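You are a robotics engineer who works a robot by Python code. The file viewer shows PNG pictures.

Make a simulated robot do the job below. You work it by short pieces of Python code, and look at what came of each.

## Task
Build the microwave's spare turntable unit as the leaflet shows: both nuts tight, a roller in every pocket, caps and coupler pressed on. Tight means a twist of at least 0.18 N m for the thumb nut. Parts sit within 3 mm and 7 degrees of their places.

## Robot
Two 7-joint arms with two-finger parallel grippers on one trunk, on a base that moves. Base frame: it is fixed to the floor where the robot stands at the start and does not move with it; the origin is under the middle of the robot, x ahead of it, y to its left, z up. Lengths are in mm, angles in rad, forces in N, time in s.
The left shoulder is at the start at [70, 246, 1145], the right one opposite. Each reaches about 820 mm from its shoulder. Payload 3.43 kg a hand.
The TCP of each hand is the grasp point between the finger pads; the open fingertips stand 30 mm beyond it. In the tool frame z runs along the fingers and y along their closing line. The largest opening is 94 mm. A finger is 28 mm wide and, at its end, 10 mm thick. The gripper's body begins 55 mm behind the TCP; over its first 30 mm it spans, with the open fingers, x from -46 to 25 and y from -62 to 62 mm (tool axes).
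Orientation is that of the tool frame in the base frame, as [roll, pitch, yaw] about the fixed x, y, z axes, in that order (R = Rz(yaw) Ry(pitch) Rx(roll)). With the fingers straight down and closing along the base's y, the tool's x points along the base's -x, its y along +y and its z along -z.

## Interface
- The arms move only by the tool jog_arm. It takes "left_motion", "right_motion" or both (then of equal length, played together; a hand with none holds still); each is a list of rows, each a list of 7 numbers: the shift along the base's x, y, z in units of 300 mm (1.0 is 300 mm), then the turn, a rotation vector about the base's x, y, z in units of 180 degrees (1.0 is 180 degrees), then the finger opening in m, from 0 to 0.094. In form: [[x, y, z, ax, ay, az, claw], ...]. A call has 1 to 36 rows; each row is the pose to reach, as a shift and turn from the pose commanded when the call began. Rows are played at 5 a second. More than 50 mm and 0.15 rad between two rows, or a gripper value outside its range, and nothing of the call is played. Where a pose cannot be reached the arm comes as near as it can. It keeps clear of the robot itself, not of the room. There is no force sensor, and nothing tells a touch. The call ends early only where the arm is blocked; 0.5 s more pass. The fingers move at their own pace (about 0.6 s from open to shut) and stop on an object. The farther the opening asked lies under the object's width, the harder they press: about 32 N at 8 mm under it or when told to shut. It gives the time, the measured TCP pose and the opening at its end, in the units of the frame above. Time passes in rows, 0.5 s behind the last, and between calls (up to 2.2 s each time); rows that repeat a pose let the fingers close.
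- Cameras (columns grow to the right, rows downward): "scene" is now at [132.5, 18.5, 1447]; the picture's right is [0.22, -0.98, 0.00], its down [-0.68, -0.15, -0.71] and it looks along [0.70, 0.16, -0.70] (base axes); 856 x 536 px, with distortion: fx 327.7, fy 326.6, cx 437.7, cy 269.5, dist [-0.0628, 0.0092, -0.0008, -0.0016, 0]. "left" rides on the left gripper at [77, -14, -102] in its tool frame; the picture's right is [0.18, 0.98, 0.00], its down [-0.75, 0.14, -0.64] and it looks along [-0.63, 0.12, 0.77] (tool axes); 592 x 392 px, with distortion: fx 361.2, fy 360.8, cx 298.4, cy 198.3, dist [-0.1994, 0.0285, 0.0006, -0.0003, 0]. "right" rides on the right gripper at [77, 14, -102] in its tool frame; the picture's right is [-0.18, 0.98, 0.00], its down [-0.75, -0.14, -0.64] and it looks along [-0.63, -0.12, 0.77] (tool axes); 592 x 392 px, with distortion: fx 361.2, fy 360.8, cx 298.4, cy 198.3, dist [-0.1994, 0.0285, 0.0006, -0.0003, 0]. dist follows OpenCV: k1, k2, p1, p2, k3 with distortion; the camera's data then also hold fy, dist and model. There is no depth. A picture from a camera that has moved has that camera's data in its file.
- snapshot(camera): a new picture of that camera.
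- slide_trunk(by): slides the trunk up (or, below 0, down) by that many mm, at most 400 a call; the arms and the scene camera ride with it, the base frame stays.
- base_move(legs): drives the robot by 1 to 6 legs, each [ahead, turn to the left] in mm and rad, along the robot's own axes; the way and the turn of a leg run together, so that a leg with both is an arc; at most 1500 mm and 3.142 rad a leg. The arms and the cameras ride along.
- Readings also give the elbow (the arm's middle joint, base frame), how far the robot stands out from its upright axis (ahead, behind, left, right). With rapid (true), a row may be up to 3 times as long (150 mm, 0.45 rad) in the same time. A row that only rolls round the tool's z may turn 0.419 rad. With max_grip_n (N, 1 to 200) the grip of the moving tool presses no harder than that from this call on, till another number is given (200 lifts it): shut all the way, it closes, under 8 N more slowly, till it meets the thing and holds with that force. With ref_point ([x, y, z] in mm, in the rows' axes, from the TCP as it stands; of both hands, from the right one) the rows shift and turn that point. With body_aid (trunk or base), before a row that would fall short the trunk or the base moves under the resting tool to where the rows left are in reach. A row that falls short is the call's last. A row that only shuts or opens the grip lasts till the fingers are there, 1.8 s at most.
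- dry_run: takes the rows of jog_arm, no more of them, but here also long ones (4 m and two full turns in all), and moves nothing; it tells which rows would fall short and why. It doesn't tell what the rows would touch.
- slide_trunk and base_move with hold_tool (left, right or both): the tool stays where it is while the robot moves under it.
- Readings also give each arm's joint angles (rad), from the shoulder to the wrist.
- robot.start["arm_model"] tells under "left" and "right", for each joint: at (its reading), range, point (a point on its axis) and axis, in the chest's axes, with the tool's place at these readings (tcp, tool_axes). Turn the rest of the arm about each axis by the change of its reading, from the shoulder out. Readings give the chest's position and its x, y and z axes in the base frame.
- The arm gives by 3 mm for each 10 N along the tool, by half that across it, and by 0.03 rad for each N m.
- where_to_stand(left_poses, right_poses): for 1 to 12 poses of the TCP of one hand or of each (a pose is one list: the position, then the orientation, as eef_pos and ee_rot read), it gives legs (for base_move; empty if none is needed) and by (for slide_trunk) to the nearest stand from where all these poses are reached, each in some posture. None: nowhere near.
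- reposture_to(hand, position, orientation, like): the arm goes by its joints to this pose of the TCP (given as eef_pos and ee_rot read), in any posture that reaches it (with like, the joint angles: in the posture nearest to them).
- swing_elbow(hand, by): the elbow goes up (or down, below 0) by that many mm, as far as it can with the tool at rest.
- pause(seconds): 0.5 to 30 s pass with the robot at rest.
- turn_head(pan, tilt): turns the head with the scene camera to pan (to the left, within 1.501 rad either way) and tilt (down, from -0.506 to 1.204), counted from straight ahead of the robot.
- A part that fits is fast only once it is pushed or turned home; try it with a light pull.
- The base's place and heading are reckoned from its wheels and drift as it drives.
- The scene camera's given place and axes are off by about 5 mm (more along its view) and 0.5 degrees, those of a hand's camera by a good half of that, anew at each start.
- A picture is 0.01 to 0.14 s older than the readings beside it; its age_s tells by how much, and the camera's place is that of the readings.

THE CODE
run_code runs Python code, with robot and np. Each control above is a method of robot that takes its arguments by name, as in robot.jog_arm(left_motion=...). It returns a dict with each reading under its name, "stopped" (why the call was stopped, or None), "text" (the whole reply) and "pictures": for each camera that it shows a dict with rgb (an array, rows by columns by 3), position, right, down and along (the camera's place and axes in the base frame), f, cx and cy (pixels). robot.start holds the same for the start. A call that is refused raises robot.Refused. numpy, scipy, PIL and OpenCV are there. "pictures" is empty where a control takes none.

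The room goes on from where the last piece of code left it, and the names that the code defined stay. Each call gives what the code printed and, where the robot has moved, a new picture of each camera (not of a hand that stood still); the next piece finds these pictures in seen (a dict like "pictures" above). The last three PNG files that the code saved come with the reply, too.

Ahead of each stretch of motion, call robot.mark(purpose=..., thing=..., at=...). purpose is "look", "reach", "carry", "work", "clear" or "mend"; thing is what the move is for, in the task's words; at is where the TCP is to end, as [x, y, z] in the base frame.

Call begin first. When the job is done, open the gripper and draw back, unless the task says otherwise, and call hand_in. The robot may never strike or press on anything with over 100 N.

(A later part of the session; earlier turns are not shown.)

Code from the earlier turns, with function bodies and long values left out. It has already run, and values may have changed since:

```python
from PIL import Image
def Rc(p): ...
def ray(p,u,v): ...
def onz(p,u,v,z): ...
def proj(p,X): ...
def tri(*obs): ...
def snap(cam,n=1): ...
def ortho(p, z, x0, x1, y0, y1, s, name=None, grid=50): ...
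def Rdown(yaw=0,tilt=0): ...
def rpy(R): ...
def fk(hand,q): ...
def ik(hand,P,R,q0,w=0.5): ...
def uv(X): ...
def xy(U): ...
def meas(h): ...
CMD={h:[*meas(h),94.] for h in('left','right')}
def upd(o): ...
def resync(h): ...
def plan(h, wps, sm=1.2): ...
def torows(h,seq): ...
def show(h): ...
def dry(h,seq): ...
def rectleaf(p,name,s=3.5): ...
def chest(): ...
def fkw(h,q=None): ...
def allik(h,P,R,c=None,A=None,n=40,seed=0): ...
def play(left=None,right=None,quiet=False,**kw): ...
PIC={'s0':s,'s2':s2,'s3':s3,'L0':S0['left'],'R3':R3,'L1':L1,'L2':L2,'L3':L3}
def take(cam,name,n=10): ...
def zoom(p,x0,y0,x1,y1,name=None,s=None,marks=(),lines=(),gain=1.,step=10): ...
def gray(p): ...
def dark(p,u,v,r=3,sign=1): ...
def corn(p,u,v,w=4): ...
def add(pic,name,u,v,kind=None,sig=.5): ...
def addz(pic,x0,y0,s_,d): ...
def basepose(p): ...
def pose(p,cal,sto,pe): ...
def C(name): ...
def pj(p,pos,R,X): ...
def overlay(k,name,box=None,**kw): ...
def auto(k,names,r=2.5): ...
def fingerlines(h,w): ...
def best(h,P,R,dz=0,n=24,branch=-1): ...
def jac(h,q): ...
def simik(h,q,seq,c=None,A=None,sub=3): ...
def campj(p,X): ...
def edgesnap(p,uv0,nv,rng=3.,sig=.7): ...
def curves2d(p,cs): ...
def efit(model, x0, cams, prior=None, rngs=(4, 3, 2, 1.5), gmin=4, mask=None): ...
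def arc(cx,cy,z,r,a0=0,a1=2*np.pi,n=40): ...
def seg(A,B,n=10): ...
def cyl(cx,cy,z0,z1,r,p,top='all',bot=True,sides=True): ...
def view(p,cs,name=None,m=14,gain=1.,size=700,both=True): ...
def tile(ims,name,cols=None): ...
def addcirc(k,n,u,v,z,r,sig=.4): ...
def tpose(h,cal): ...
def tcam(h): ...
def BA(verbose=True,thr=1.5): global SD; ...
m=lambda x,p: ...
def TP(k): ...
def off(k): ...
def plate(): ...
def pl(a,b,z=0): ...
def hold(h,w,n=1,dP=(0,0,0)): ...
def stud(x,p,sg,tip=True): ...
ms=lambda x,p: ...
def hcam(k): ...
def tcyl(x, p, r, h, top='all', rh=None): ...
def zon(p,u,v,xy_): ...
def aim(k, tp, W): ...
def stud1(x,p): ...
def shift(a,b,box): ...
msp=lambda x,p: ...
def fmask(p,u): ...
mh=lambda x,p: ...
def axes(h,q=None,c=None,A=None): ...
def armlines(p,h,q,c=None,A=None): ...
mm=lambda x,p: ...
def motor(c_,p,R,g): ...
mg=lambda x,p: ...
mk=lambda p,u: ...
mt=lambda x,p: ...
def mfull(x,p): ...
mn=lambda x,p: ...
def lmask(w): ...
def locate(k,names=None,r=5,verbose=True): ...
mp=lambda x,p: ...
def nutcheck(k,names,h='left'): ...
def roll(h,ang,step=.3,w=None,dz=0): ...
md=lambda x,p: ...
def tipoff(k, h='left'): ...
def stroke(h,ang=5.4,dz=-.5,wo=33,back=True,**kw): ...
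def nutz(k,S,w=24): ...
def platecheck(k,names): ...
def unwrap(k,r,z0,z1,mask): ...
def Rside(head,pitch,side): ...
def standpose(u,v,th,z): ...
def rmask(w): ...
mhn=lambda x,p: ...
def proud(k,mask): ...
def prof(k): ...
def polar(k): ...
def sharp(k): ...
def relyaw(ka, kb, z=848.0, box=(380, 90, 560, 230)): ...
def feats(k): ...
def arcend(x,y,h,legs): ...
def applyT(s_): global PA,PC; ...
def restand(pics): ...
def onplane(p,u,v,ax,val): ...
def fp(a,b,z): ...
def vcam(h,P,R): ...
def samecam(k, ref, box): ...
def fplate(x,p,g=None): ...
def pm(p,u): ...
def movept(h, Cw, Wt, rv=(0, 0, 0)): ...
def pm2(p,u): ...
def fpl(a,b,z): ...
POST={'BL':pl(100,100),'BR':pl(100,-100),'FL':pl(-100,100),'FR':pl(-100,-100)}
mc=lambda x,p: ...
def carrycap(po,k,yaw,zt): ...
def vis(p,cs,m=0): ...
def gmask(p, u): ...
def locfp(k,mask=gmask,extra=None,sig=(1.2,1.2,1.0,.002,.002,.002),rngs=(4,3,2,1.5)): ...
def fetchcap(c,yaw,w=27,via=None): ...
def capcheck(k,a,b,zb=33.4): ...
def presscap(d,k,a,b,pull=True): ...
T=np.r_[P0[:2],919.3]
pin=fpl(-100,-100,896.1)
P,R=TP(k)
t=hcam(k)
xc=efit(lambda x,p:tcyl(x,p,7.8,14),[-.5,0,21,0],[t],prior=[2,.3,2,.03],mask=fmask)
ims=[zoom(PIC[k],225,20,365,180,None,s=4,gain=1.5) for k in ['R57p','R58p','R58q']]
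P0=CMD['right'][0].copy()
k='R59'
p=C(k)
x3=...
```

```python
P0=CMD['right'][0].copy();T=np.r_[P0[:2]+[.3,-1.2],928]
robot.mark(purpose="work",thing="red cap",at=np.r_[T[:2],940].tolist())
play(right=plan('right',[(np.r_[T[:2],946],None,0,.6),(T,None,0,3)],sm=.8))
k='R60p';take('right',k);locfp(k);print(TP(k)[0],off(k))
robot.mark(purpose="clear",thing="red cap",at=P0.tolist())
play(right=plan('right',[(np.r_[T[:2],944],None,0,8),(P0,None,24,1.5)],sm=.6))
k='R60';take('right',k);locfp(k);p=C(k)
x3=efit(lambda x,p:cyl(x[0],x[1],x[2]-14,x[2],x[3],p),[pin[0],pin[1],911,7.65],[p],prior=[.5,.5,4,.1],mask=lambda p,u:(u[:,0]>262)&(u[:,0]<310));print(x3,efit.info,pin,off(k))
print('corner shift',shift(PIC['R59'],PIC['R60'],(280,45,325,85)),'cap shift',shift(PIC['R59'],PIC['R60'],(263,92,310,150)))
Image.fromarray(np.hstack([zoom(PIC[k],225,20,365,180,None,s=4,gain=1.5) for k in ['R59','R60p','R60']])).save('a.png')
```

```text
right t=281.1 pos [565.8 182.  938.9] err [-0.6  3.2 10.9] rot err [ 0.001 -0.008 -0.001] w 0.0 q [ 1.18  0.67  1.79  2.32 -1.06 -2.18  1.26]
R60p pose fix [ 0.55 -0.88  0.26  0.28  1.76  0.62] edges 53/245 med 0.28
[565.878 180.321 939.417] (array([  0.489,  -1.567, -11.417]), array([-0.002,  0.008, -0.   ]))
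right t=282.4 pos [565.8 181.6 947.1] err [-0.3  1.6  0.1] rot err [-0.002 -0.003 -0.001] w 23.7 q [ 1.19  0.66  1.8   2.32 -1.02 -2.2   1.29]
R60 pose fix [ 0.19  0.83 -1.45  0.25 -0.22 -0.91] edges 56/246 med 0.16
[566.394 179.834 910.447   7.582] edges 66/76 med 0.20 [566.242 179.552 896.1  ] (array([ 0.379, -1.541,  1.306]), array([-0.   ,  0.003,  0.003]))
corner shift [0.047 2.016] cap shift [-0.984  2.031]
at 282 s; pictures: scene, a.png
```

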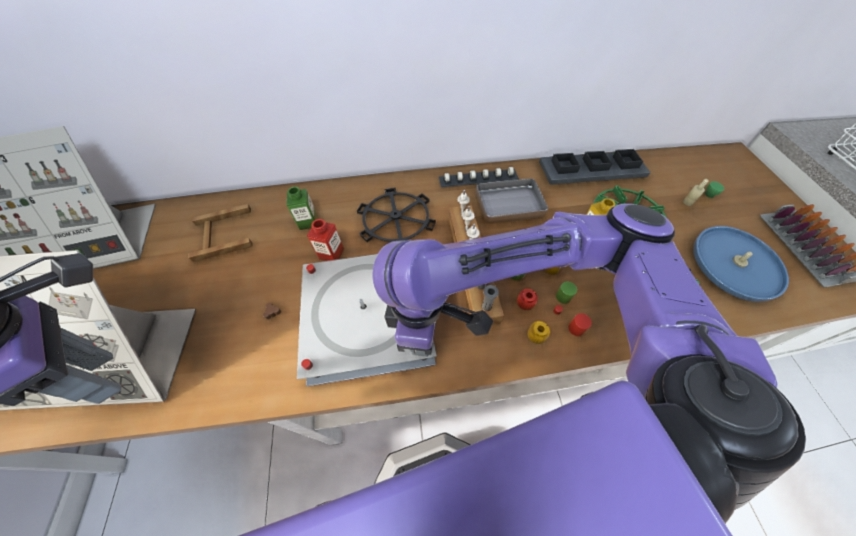

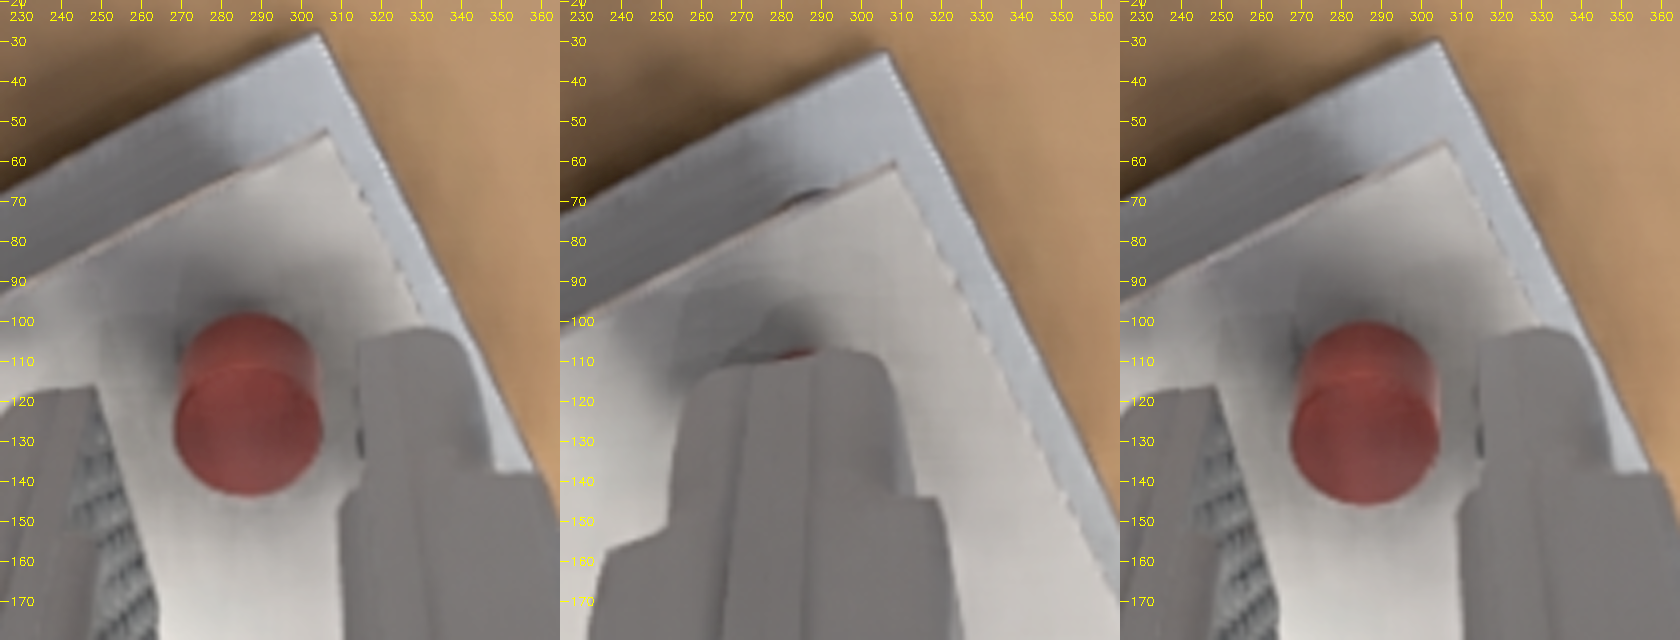

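```python
P0=CMD['right'][0].copy();T=np.r_[P0[:2]+[.3,-.3],929.2]
robot.mark(purpose="work",thing="red cap",at=T.tolist())
play(right=plan('right',[(T,None,24,7)],sm=.8)+[(T,CMD['right'][1],0)]*3)
take('right','R61a');locfp('R61a');print(off('R61a')[0])
play(right=plan('right',[(T+[0,0,2.8],None,None,3)],sm=.6))
take('right','R61b');locfp('R61b');print(off('R61b')[0])
print('corner shift',shift(PIC['R61a'],PIC['R61b'],(280,58,325,92)),'cap shift',shift(PIC['R61a'],PIC['R61b'],(272,112,298,172)))
Image.fromarray(np.hstack([zoom(PIC[k],225,20,365,180,None,s=4,gain=1.5) for k in ['R61a','R61b']])).save('a.png')
```

```text
right t=284.5 pos [565.4 181.3 930.6] err [-1.   1.6  1.4] rot err [-0.002 -0.003 -0.001] w 14.8 q [ 1.15  0.66  1.78  2.31 -1.1  -2.18  1.25]
R61a pose fix [-0.16  1.13 -1.48 -0.16  1.52 -3.11] edges 43/238 med 0.20
[ 0.886 -1.35   0.247]
right t=285.1 pos [565.5 181.3 930.6] err [-0.9  1.6 -1.4] rot err [-0.003 -0.003 -0.001] w 14.8 q [ 1.15  0.66  1.78  2.31 -1.1  -2.17  1.25]
R61b pose fix [-0.14  1.12 -1.42 -0.13  0.84 -3.21] edges 44/235 med 0.20
[ 0.821 -1.355  2.972]
corner shift [-0.043  0.06 ] cap shift [ 0.013 -0.021]
at 285 s; pictures: scene, right, a.png
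```

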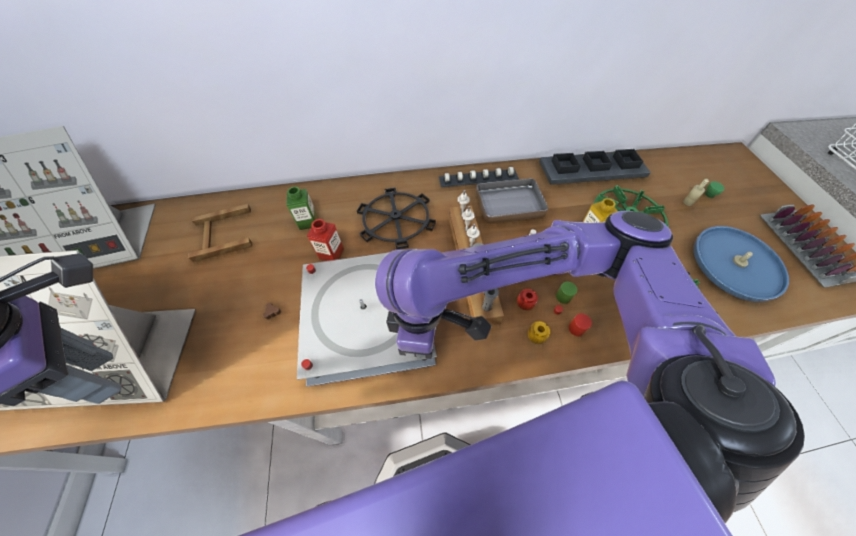

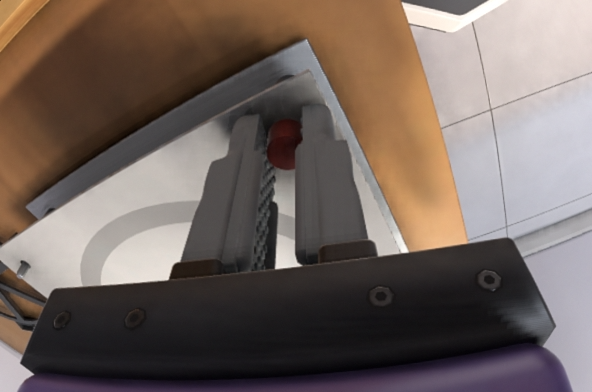

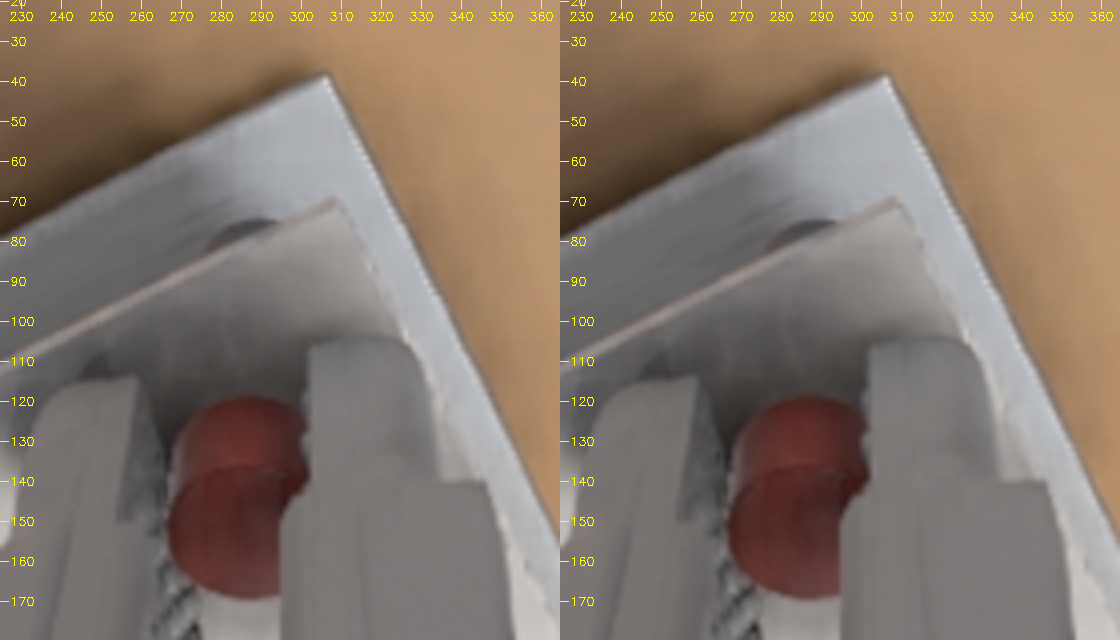

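```python
p=C('s27')
zoom(p,490,215,640,355,'a.png',s=7,gain=1.2)
for n,(u,v) in dict(green=(568.5,288),red=(581.5,320.5),yellow=(555.5,259),c1=(558.5,308)).items():
    print(n,[onz(p,u,v,z).round(1) for z in(854.3,880,886)])
p=C('R46')
xr=efit(lambda x,p:cyl(x[0],x[1],840.3,x[2],x[3],p),[637,-122,884,15],[p],rngs=(12,8,4,2,1.5),mask=lambda p,u:u[:,1]<240);print(xr,efit.info)
view(p,cyl(xr[0],xr[1],840.3,xr[2],xr[3],p),'b.png',size=400)
```

```text
green [array([ 726.1, -119.3,  854.3]), array([ 710.4, -108. ,  880. ]), array([ 706.7, -105.4,  886. ])]
red [array([ 650.4, -133.3,  854.3]), array([ 638. , -121.4,  880. ]), array([ 635.1, -118.7,  886. ])]
yellow [array([ 801.6, -102.3,  854.3]), array([782.7, -91.8, 880. ]), array([778.3, -89.3, 886. ])]
c1 [array([676.8, -90.3, 854.3]), array([663.3, -80.2, 880. ]), array([660.1, -77.9, 886. ])]
[ 640.834 -125.873  886.563   16.533] edges 42/76 med 0.09
at 285 s; pictures: a.png, b.png
```

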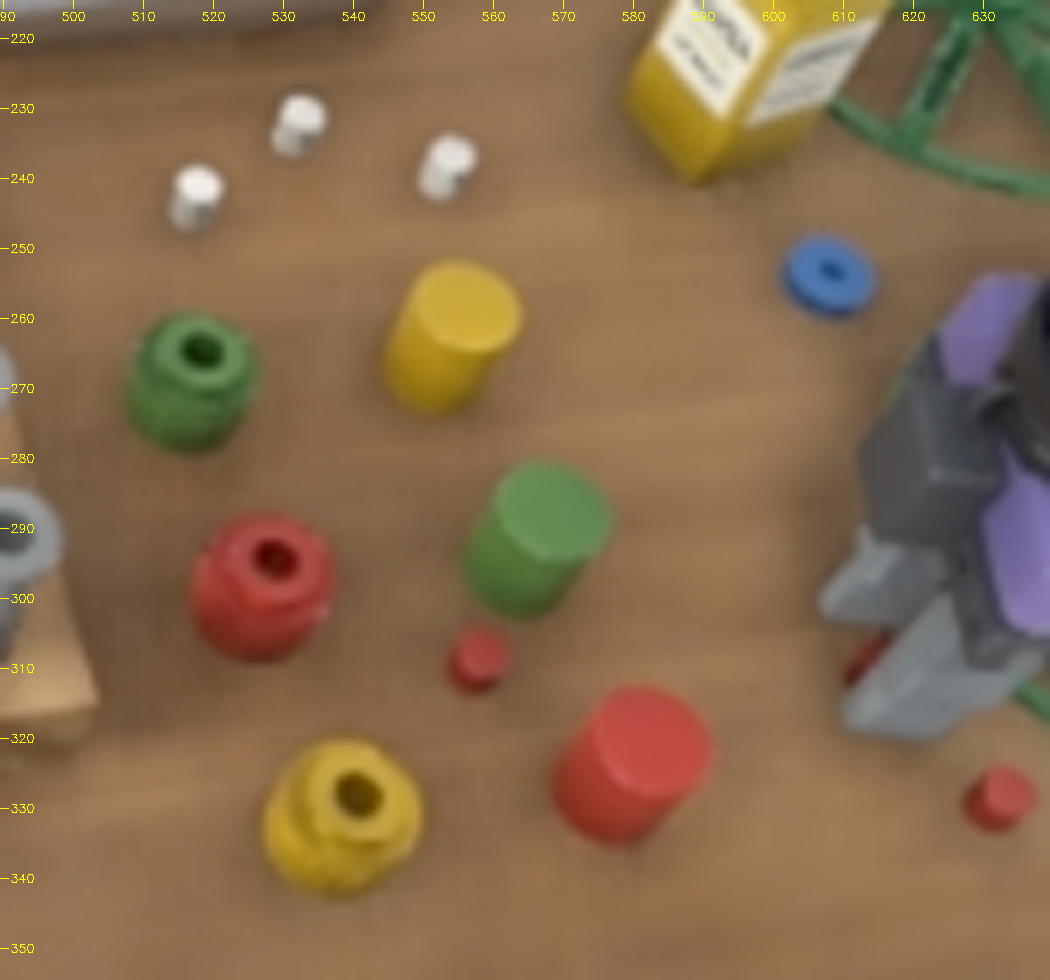

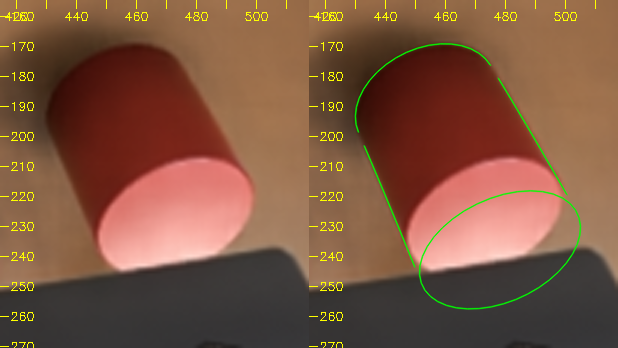

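```python
c1=np.array([678.8,-91.5]);obs=[((712.5,-109.5),16.7),((640.8,-125.9),16.7),((694,-25),19),((620,-45),19)]
def clear(yaw,w,ox=0):
    R=Rdown(yaw)[:2,:2];out=[]
    for c_,r in obs:
        q=R.T@(np.array(c_)-c1)+[ox,0]
        dx=max(abs(q[0])-14,0);dy=max(abs(q[1])-(w/2+15),(w/2+1)-abs(q[1]),0)
        out.append(np.hypot(dx,dy)-r)
    return np.round(out,1)
for yaw in np.arange(2.1,3.0,.1): print(round(yaw,2),clear(yaw,24))
for yaw in (2.4,2.4-np.pi):
    P=CMD['right'][0];T=np.r_[c1+[.5,-1],873.6]
    seq=plan('right',[(P+[0,0,30],None,24,22),([610,130,995],None,None),([680,30,995],Rdown(1.5+(yaw-1.5)*.6),None),(T+[0,0,80],Rdown(yaw),None),(T,None,None,20)])
    print(yaw,len(seq),dry('right',seq))
```

```text
2.1 [ 1.9  6.5 21.8 36.8]
2.2 [ 3.7  7.3 20.3 39.2]
2.3 [ 5.2  7.6 19.3 40.9]
2.4 [ 6.6  7.3 18.8 42.2]
2.5 [ 8.2  6.6 18.9 42.9]
2.6 [ 9.9  5.4 19.5 41.5]
2.7 [ 9.9  4.4 20.6 40. ]
2.8 [ 8.2  4.2 21.7 38. ]
2.9 [ 6.6  4.6 22.2 35.4]
2.4 16 every row is in reach
-0.7415926535897932 25 every row is in reach
at 285 s; pictures: scene
```

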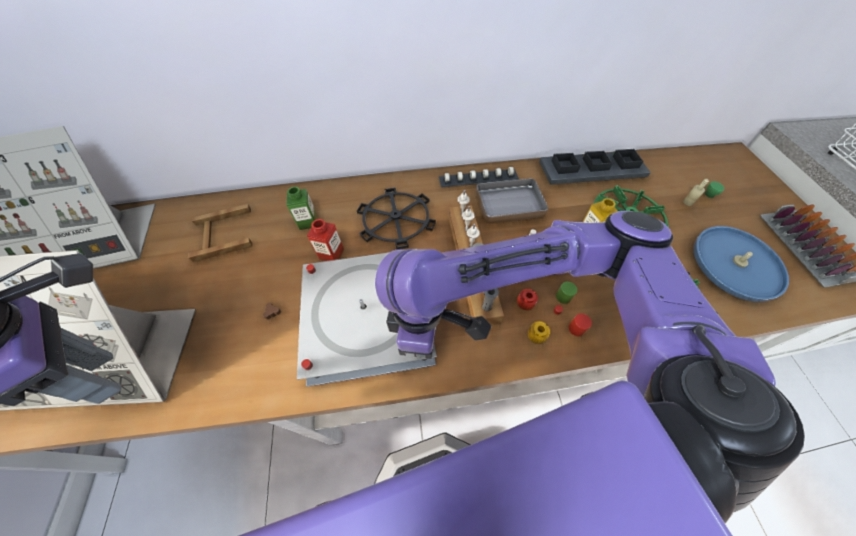

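```python
P=CMD['right'][0];yaw=2.42;T=np.r_[c1+[.5,-1],916]
robot.mark(purpose="clear",thing="red cap",at=(P+[0,0,30]).tolist())
play(right=plan('right',[(P+[0,0,-1],None,24,1.0),(P+[0,0,30],None,24,22)],sm=.6),quiet=True)
robot.mark(purpose="reach",thing="red cap",at=np.r_[T[:2],873.6].tolist())
play(right=plan('right',[([610,130,995],None,None),([680,30,995],Rdown(2.05),None),(T+[0,10,50],Rdown(yaw),None),(T+[0,0,15],None,None,30),(T,None,None,12)]))
take('right','R62');p=C('R62');print(off('R62'))
x3=efit(mc,[678.8,-91.5,854.3,7.6],[p],prior=[4,4,.2,.1],rngs=(8,4,3,2,1.5),mask=lambda p,u:(u[:,0]>255)&(u[:,0]<310));print(x3,efit.info)
P,R=TP('R62');ct=R.T@(x3[:3]-P);print('cap top in tool',ct)
def foot(P,R,w,z): 
    return [np.array([[*(P+R@[a,s*b,0])[:2],z] for a,b in[(-14,w/2+1),(14,w/2+1),(14,w/2+15),(-14,w/2+15),(-14,w/2+1)]]) for s in(1,-1)]
Pg=np.r_[x3[:2],0]
zoom(p,130,0,470,250,'a.png',s=4,lines=[campj(p,X) for X in mc(x3,p)+foot(Pg,R,24,879)],gain=1.3,step=20)
```

```text
right t=289.5 pos [678.5 -91.  915. ] err [-0.8  1.5 -1. ] rot err [-0.001  0.002  0.004] w 23.7 q [ 0.97  1.81  1.9   2.41 -1.22 -1.55 -0.92]
(array([ 0.246, -0.842,  1.437]), array([ 0.002,  0.001, -0.004]))
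[680.239 -92.479 854.296   7.491] edges 65/76 med 0.34
cap top in tool [ 1.315 -0.227 60.269]
at 290 s; pictures: scene, right, a.png
```

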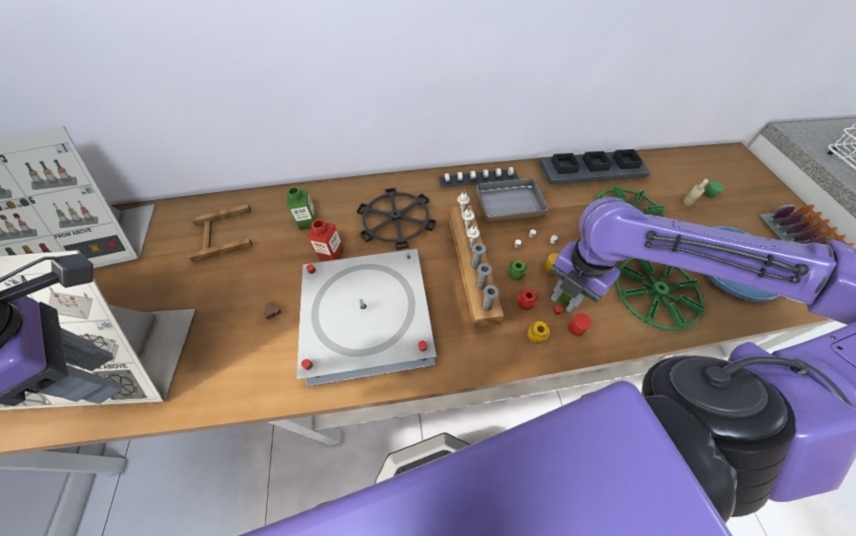

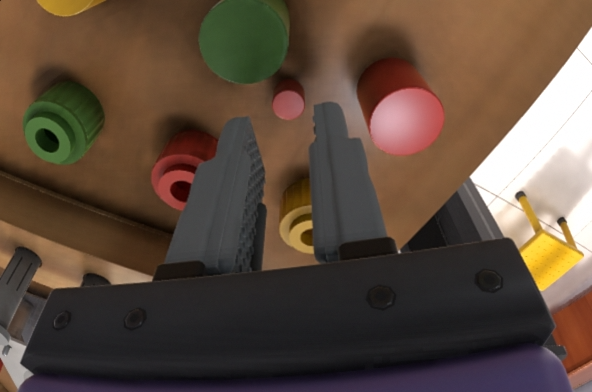

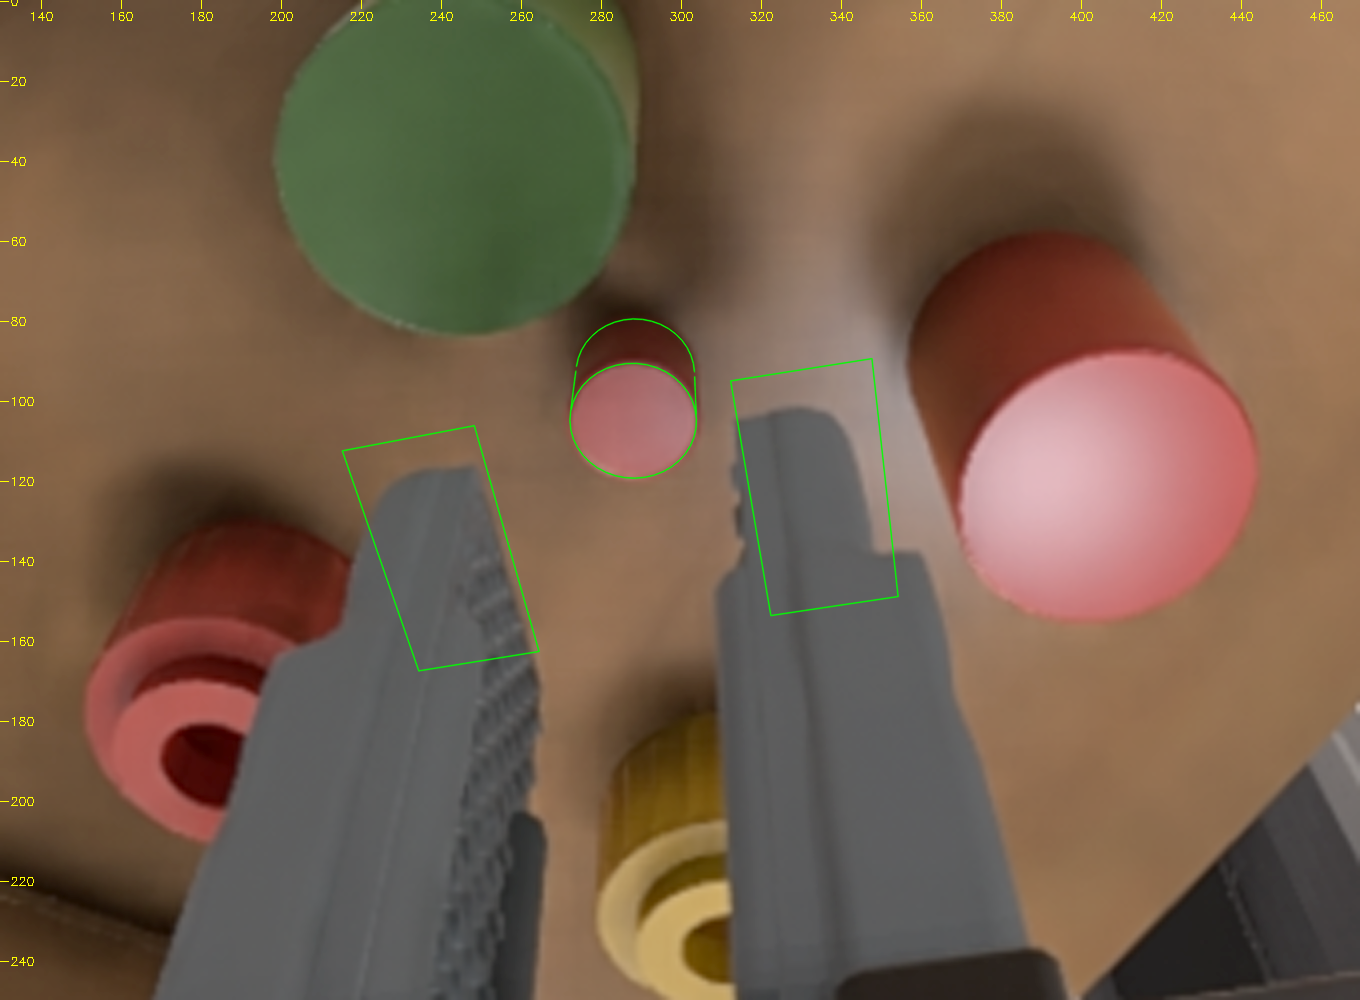

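```python
P=CMD['right'][0];R=CMD['right'][1];T=np.r_[(P+R@[.8,-.2,0])[:2],874.0]
play(right=plan('right',[(T+[0,0,25],None,21,12),(T,None,21,12)]))
take('right','R63');p=C('R63');print(off('R63'))
x3=efit(mc,[680,-92.5,854.3,7.6],[p],prior=[4,4,.2,.1],mask=lambda p,u:(u[:,0]>268)&(u[:,0]<300));print(x3,efit.info)
P,R=TP('R63');ct=R.T@(x3[:3]-P);print('cap top in tool',ct)
assert abs(ct[1])<2.5
play(right=hold('right',0,4))
P=CMD['right'][0];yaw=1.5;T=np.r_[POST['BR'][:2]+[-.2,-.6],943.3]
seq=plan('right',[(P+[0,0,50],None,None,22),([690,-70,975],None,None),([720,70,995],Rdown(1.9),None),(T+[-5,-15,45],Rdown(yaw),None),(T+[0,0,14],None,None,22),(T,None,None,8)])
t=dry('right',seq);print(t)
if 'every row' in t:
    robot.mark(purpose="carry",thing="red cap",at=T.tolist())
    play(right=seq);take('right','R64');d=capcheck('R64',100,-100,zb=ct[2]+13.6)
```

```text
right t=291.0 pos [680.4 -90.2 872.8] err [ 0.4  2.7 -1.2] rot err [-0.003  0.004  0.004] w 20.6 q [ 0.93  1.75  1.81  2.37 -1.37 -1.44 -0.93]
(array([ 0.253, -1.672,  1.385]), array([ 0.005, -0.001, -0.002]))
[679.865 -92.132 854.311   7.56 ] edges 36/76 med 0.20
cap top in tool [ 0.634  0.562 18.308]
right t=292.1 pos [680.3 -90.1 872.7] err [ 0.3  2.8 -1.3] rot err [-0.003  0.004  0.004] w 14.6 q [ 0.93  1.75  1.81  2.37 -1.37 -1.44 -0.93]
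every row is in reach
right t=295.8 pos [759.7 224.2 943.1] err [-0.9  0.5 -0.2] rot err [0.002 0.002 0.002] w 14.6 q [ 1.24  0.56  1.88  1.65 -1.1  -2.12  0.66]
R64 pose fix [-0.2  -0.41 -0.51 -0.47  1.   -6.23] edges 48/153 med 0.19
cap fit [-0.5   -0.183 21.119 -0.009] edges 23/76 med 0.06
TCP [760.139 223.6   942.378] off (array([0.471, 0.144, 0.922]), array([-0.001, -0.002,  0.006])) cap bottom tool [ 1.689  0.242 31.908] world [759.711 221.969 910.469] pin-cap [  1.447   2.39  -14.369]
at 296 s; pictures: scene, right, b.png
```

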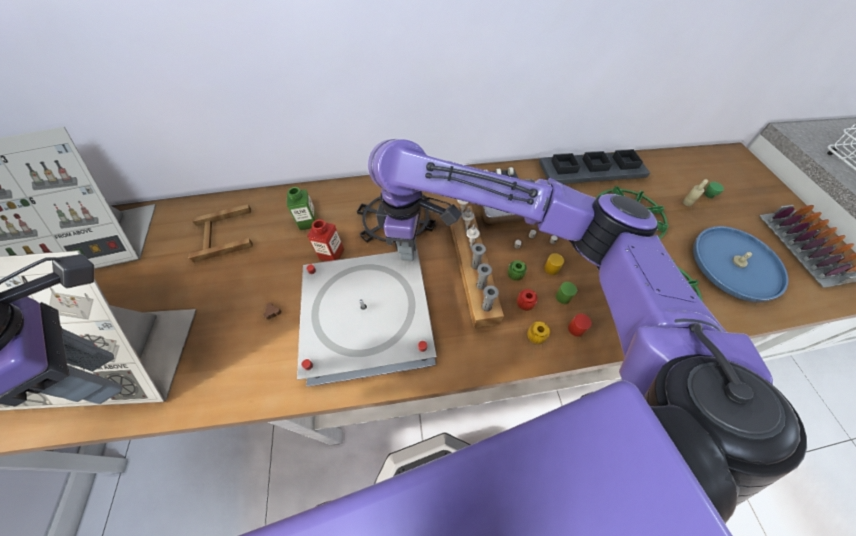

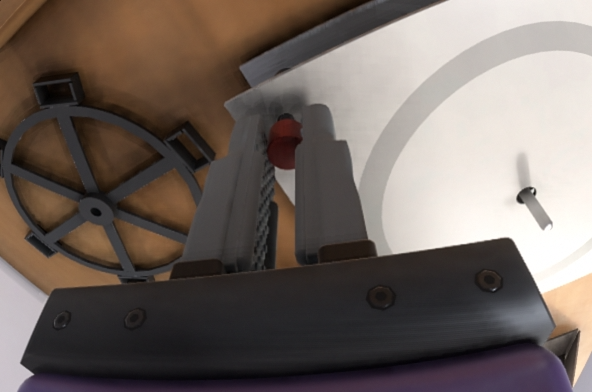

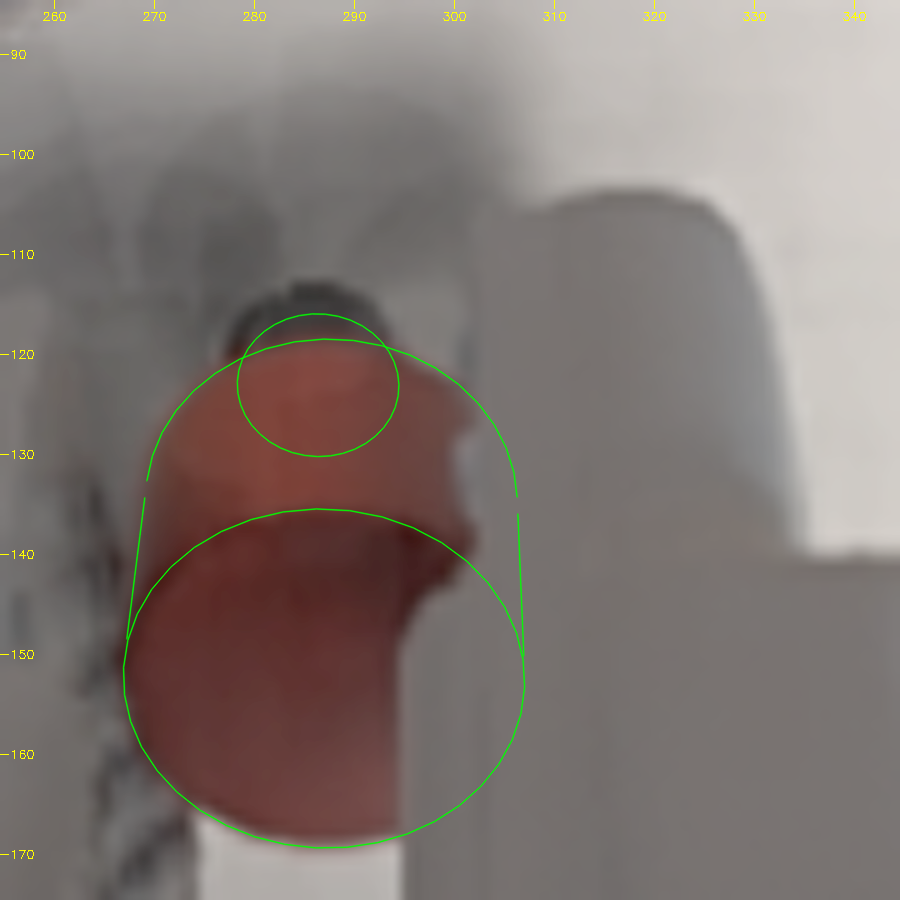

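```python
presscap(np.array([1.5,.9,-15.0]),'R65',100,-100,pull=False)
for k in ['R64','R65p']:
    t=hcam(k);xc=efit(lambda x,p:tcyl(x,p,7.8,14),[-.5,0,21,0],[t],prior=[2,.3,2,.03],mask=fmask);print(k,xc,campj(t,[xc[:3]]))
Image.fromarray(np.hstack([zoom(PIC[k],205,50,345,190,None,s=5,gain=1.5) for k in ['R64','R65p']])).save('a.png')
```

```text
right t=297.1 pos [763.2 226.3 931.6] err [1.1 1.7 0.3] rot err [0.002 0.004 0.002] w 14.6 q [ 1.22  0.56  1.87  1.64 -1.14 -2.1   0.63]
right t=298.5 pos [761.1 226.1 928.9] err [-1.   1.5  9.1] rot err [ 0.002 -0.007 -0.001] w 15.1 q [ 1.21  0.55  1.88  1.63 -1.15 -2.1   0.64]
R65p pose fix [-0.01 -1.47  0.19 -0.38  0.33 -8.05] edges 45/147 med 0.24
pressed: pin base in tool [-0.067  0.582 32.906] [ 0.576  0.514 -9.208] [[289.096 136.286]]
R64 [-0.477 -0.173 21.078 -0.009] [[286.907 152.896]]
R65p [-0.834 -0.16  21.085  0.018] [[287.123 153.639]]
at 299 s; pictures: scene, right, a.png
```

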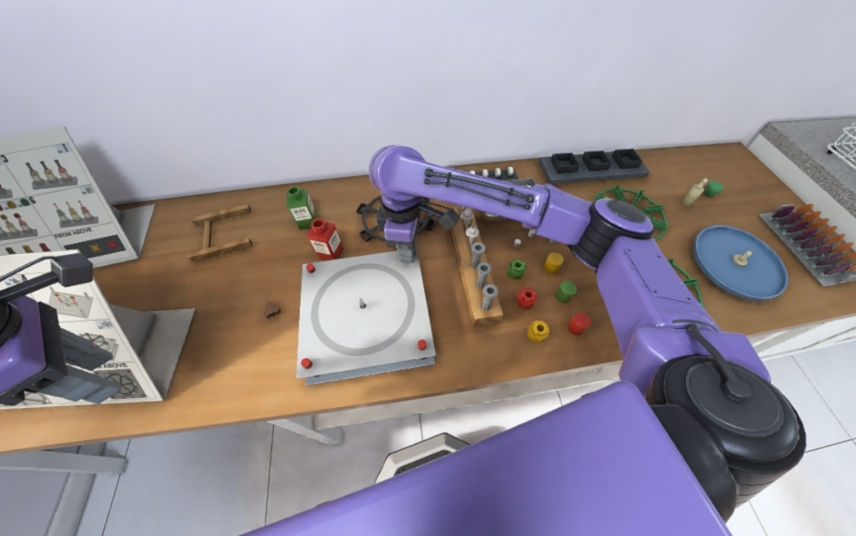

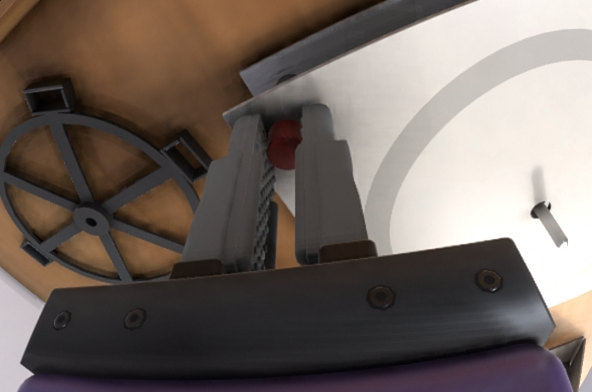

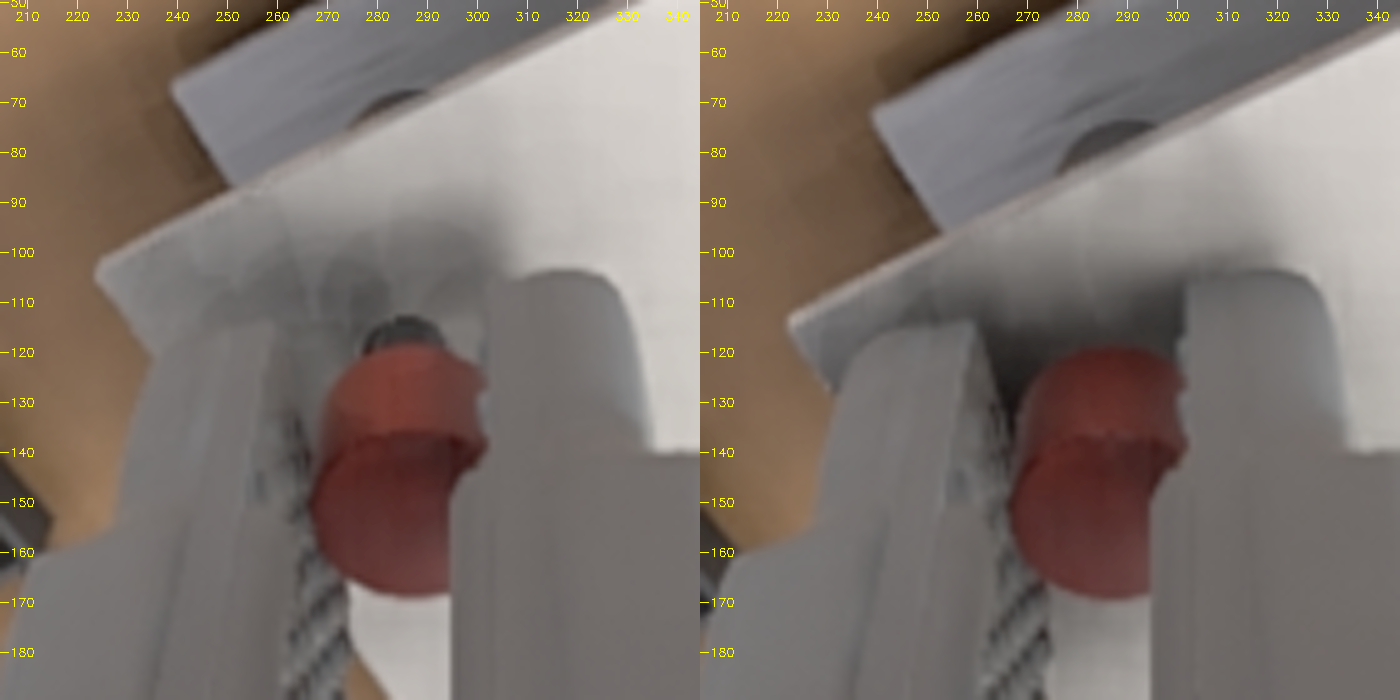

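```python
P0=CMD['right'][0].copy()
play(right=plan('right',[(np.r_[P0[:2],931.9],None,None,6)],sm=.6))
k='R65q';take('right',k);locfp(k);pin=fpl(100,-100,896.1);P,R=TP(k);print('pulled: pin base in tool',R.T@(pin-P),off(k)[0],campj(C(k),[pin]))
print('corner shift',shift(PIC['R65p'],PIC['R65q'],(218,95,256,116)),'edge',shift(PIC['R65p'],PIC['R65q'],(262,66,320,98)),'cap shift',shift(PIC['R65p'],PIC['R65q'],(272,112,298,172)))
Image.fromarray(np.hstack([zoom(PIC[k],205,50,345,190,None,s=5,gain=1.5) for k in ['R65p','R65q']])).save('a.png')
```

```text
right t=299.4 pos [760.9 226.1 929.1] err [-1.2  1.5 -2.8] rot err [-0.002  0.003 -0.   ] w 14.7 q [ 1.23  0.56  1.87  1.63 -1.13 -2.1   0.64]
R65q pose fix [ 0.54 -1.   -0.81 -0.96 -0.34 -8.14] edges 45/149 med 0.21
pulled: pin base in tool [-0.201  0.069 32.772] [0.705 0.406 3.028] [[287.936 136.921]]
corner shift [-1.277  0.711] edge [-0.646  0.307] cap shift [-0.343  0.009]
at 299 s; pictures: scene, a.png
```

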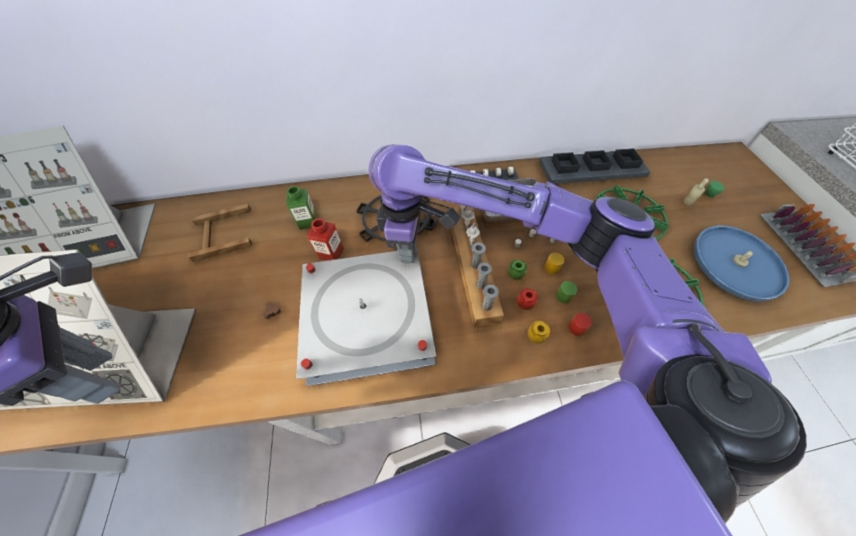

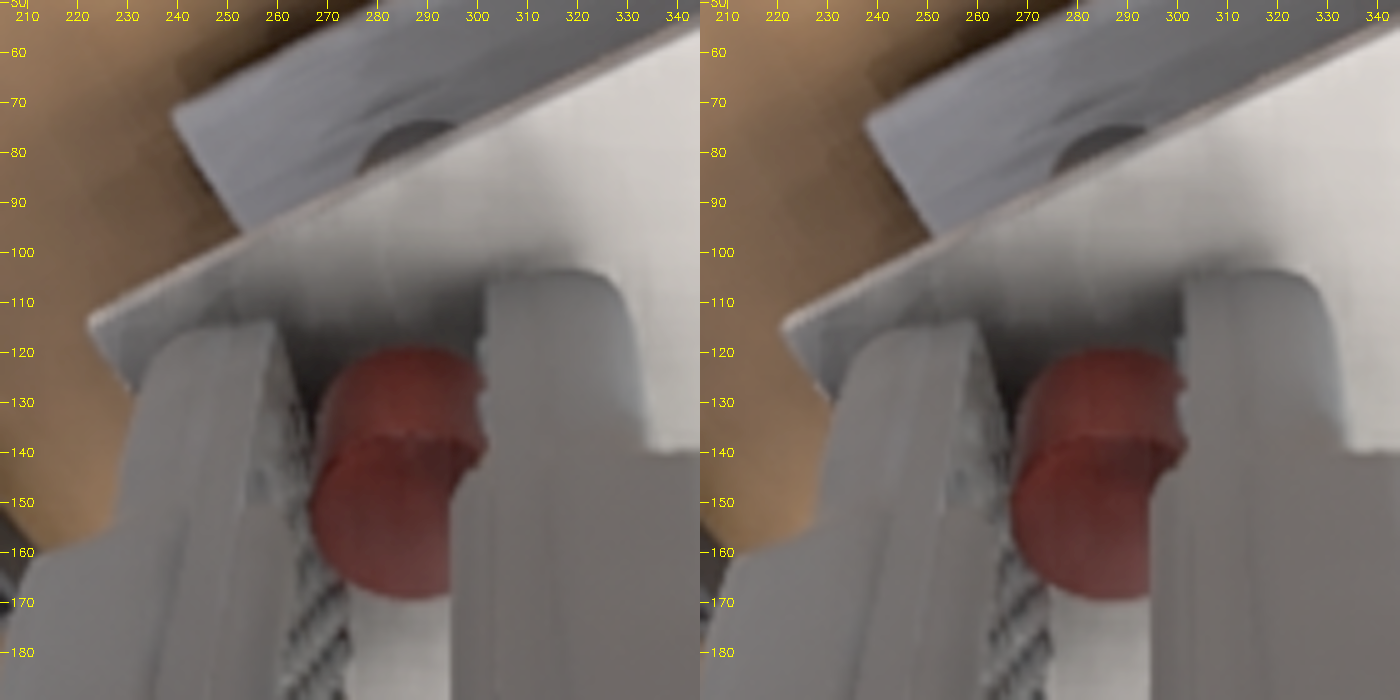

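```python
p=C('R46');p2=C('R52')
mw=lambda x,p:cyl(x[0],x[1],840.3,x[2],x[3],p)+[arc(x[0],x[1],x[2],x[4],n=16)]
xw=efit(mw,[830,-233,849,14,3.3],[p],prior=[5,5,3,2,1]);print(xw,efit.info)
a=view(p,mw(xw,p),None,size=500)
p=C('s27')
b=zoom(p,570,180,680,275,None,s=9,gain=1.2)
Image.fromarray(a).save('a.png');Image.fromarray(b).save('b.png')
zoom(C('R46'),0,40,160,300,'c.png',s=4,gain=1.3,step=20)
```

```text
[ 830.549 -233.835  848.194   14.058    3.995] edges 90/92 med 0.07
at 299 s; pictures: a.png, b.png, c.png
```

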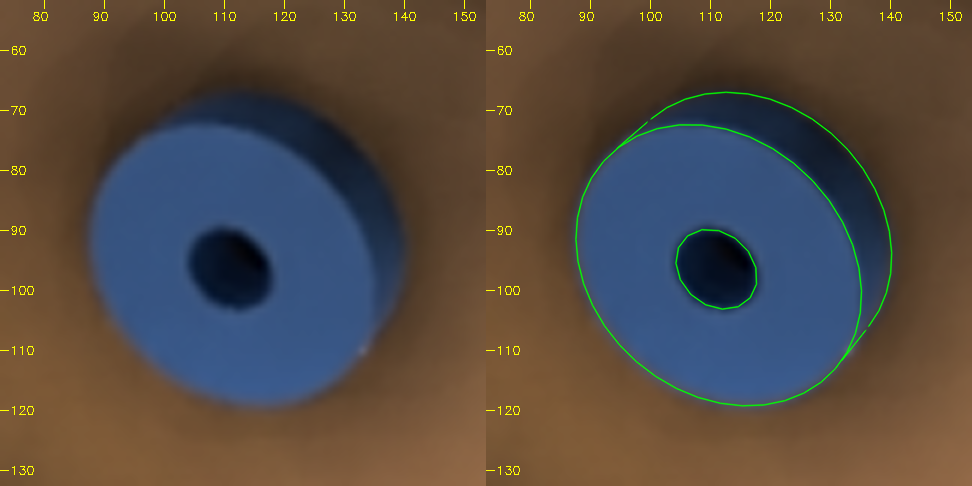

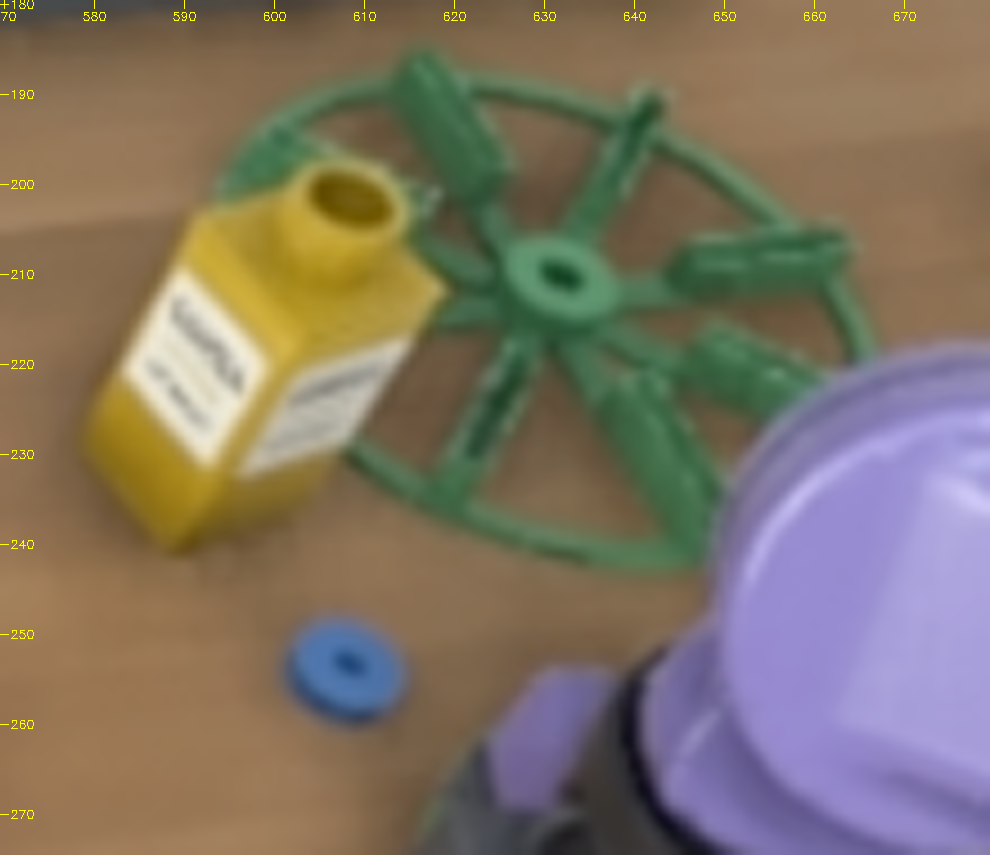

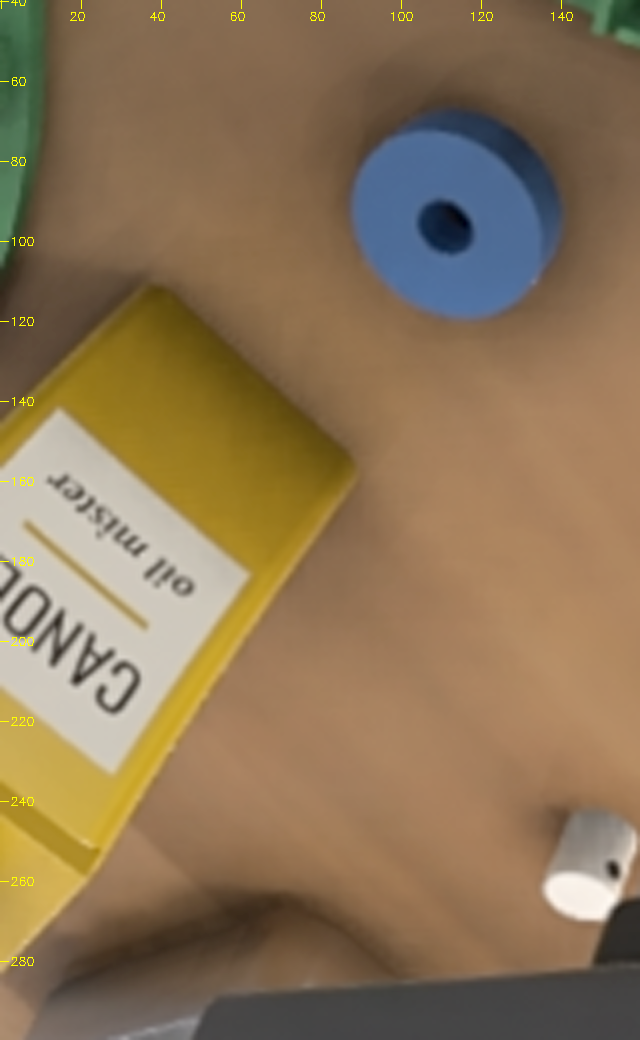

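```python
p=C('R46');A=onz(p,89.5,157,840.3);B=onz(p,38.5,110,840.3);print(A,B,np.linalg.norm(A-B),zon(p,24,253,A[:2]))
s=C('s27');print(onz(s,589,241,840.3),onz(s,579,228,840.3),zon(s,601.5,219,A[:2]))
e=(B-A)[:2]/np.linalg.norm((B-A)[:2]);n_=np.array([-e[1],e[0]]);L=np.linalg.norm(A-B);cb=(A+B)[:2]/2+n_*L/2;print(cb,zon(s,608.5,201.5,cb))
# green wheel rims
for k,pts in (('R46',[(140,38),(200,56),(250,59),(300,52),(9,60),(8,90),(2,110)]),('R52',[(60,138),(110,139),(160,128)])):
    print([onz(C(k),u,v,843).round(0)[:2].tolist() for u,v in pts])
print([onz(s,u,v,843).round(0)[:2].tolist() for u,v in[(608,230),(618,236),(635,242),(648,242)]])
```

```text
[ 870.906 -196.566  840.3  ] [ 888.93  -236.886  840.3  ] 44.16513792628121 (np.float64(923.23368301413), np.float64(0.187517063059296))
[ 870.574 -199.099  840.3  ] [ 911.131 -182.319  840.3  ] (np.float64(918.9827483606143), np.float64(0.9008314658770326))
[ 900.078 -207.714] (np.float64(945.467076959877), np.float64(1.5913811838182002))
[[804.0, -258.0], [776.0, -241.0], [752.0, -234.0], [727.0, -233.0], [890.0, -274.0], [902.0, -257.0], [916.0, -246.0]]
[[781.0, -244.0], [757.0, -236.0], [732.0, -234.0]]
[[907.0, -254.0], [889.0, -275.0], [872.0, -313.0], [874.0, -346.0]]
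at 299 s; pictures: none, as the robot has not moved
```

```python
P=CMD['right'][0];yaw=.42;T=np.array([828.7+.8,-234.6-1.2,915])
seq=plan('right',[(P+[0,0,-1],None,24,1.0),(P+[0,0,30],None,24,22),([765,150,995],None,None),([790,-60,1000],Rdown(.9),38),(T+[-12,10,65],Rdown(yaw),38),(T+[0,0,15],None,None,30),(T,None,None,12)]);print(dry('right',seq))
robot.mark(purpose="clear",thing="red cap",at=(P+[0,0,30]).tolist())
play(right=plan('right',[(P+[0,0,-1],None,24,1.0),(P+[0,0,30],None,24,22)],sm=.6),quiet=True)
robot.mark(purpose="reach",thing="blue washer",at=np.r_[T[:2],873].tolist())
play(right=plan('right',[([765,150,995],None,None),([790,-60,1000],Rdown(.9),38),(T+[-12,10,65],Rdown(yaw),38),(T+[0,0,15],None,None,30),(T,None,None,12)]))
take('right','R66');take('scene','s29');p=C('R66');print(off('R66'))
xw2=efit(mw,xw,[p],prior=[5,5,.2,.1,.1],rngs=(8,4,3,2,1.5),mask=lambda p,u:(u[:,0]>245)&(u[:,0]<325));print(xw2,efit.info)
P,R=TP('R66');ct=R.T@(xw2[:3]-P);print('washer top in tool',ct)
view(p,mw(xw2,p),'a.png',size=500)
```

```text
every row is in reach
right t=304.3 pos [ 828.9 -236.8  914.7] err [-0.6 -1.  -0.3] rot err [-0.004  0.    -0.003] w 37.6 q [ 1.26  1.68  1.68  1.7  -1.08 -1.64  0.51]
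(array([0.955, 0.022, 0.03 ]), array([ 0.003, -0.001,  0.003]))
[ 833.033 -233.272  840.337   14.715    4.201] edges 92/92 med 0.05
washer top in tool [-5.297  0.689 74.62 ]
at 304 s; pictures: scene, right, a.png
```

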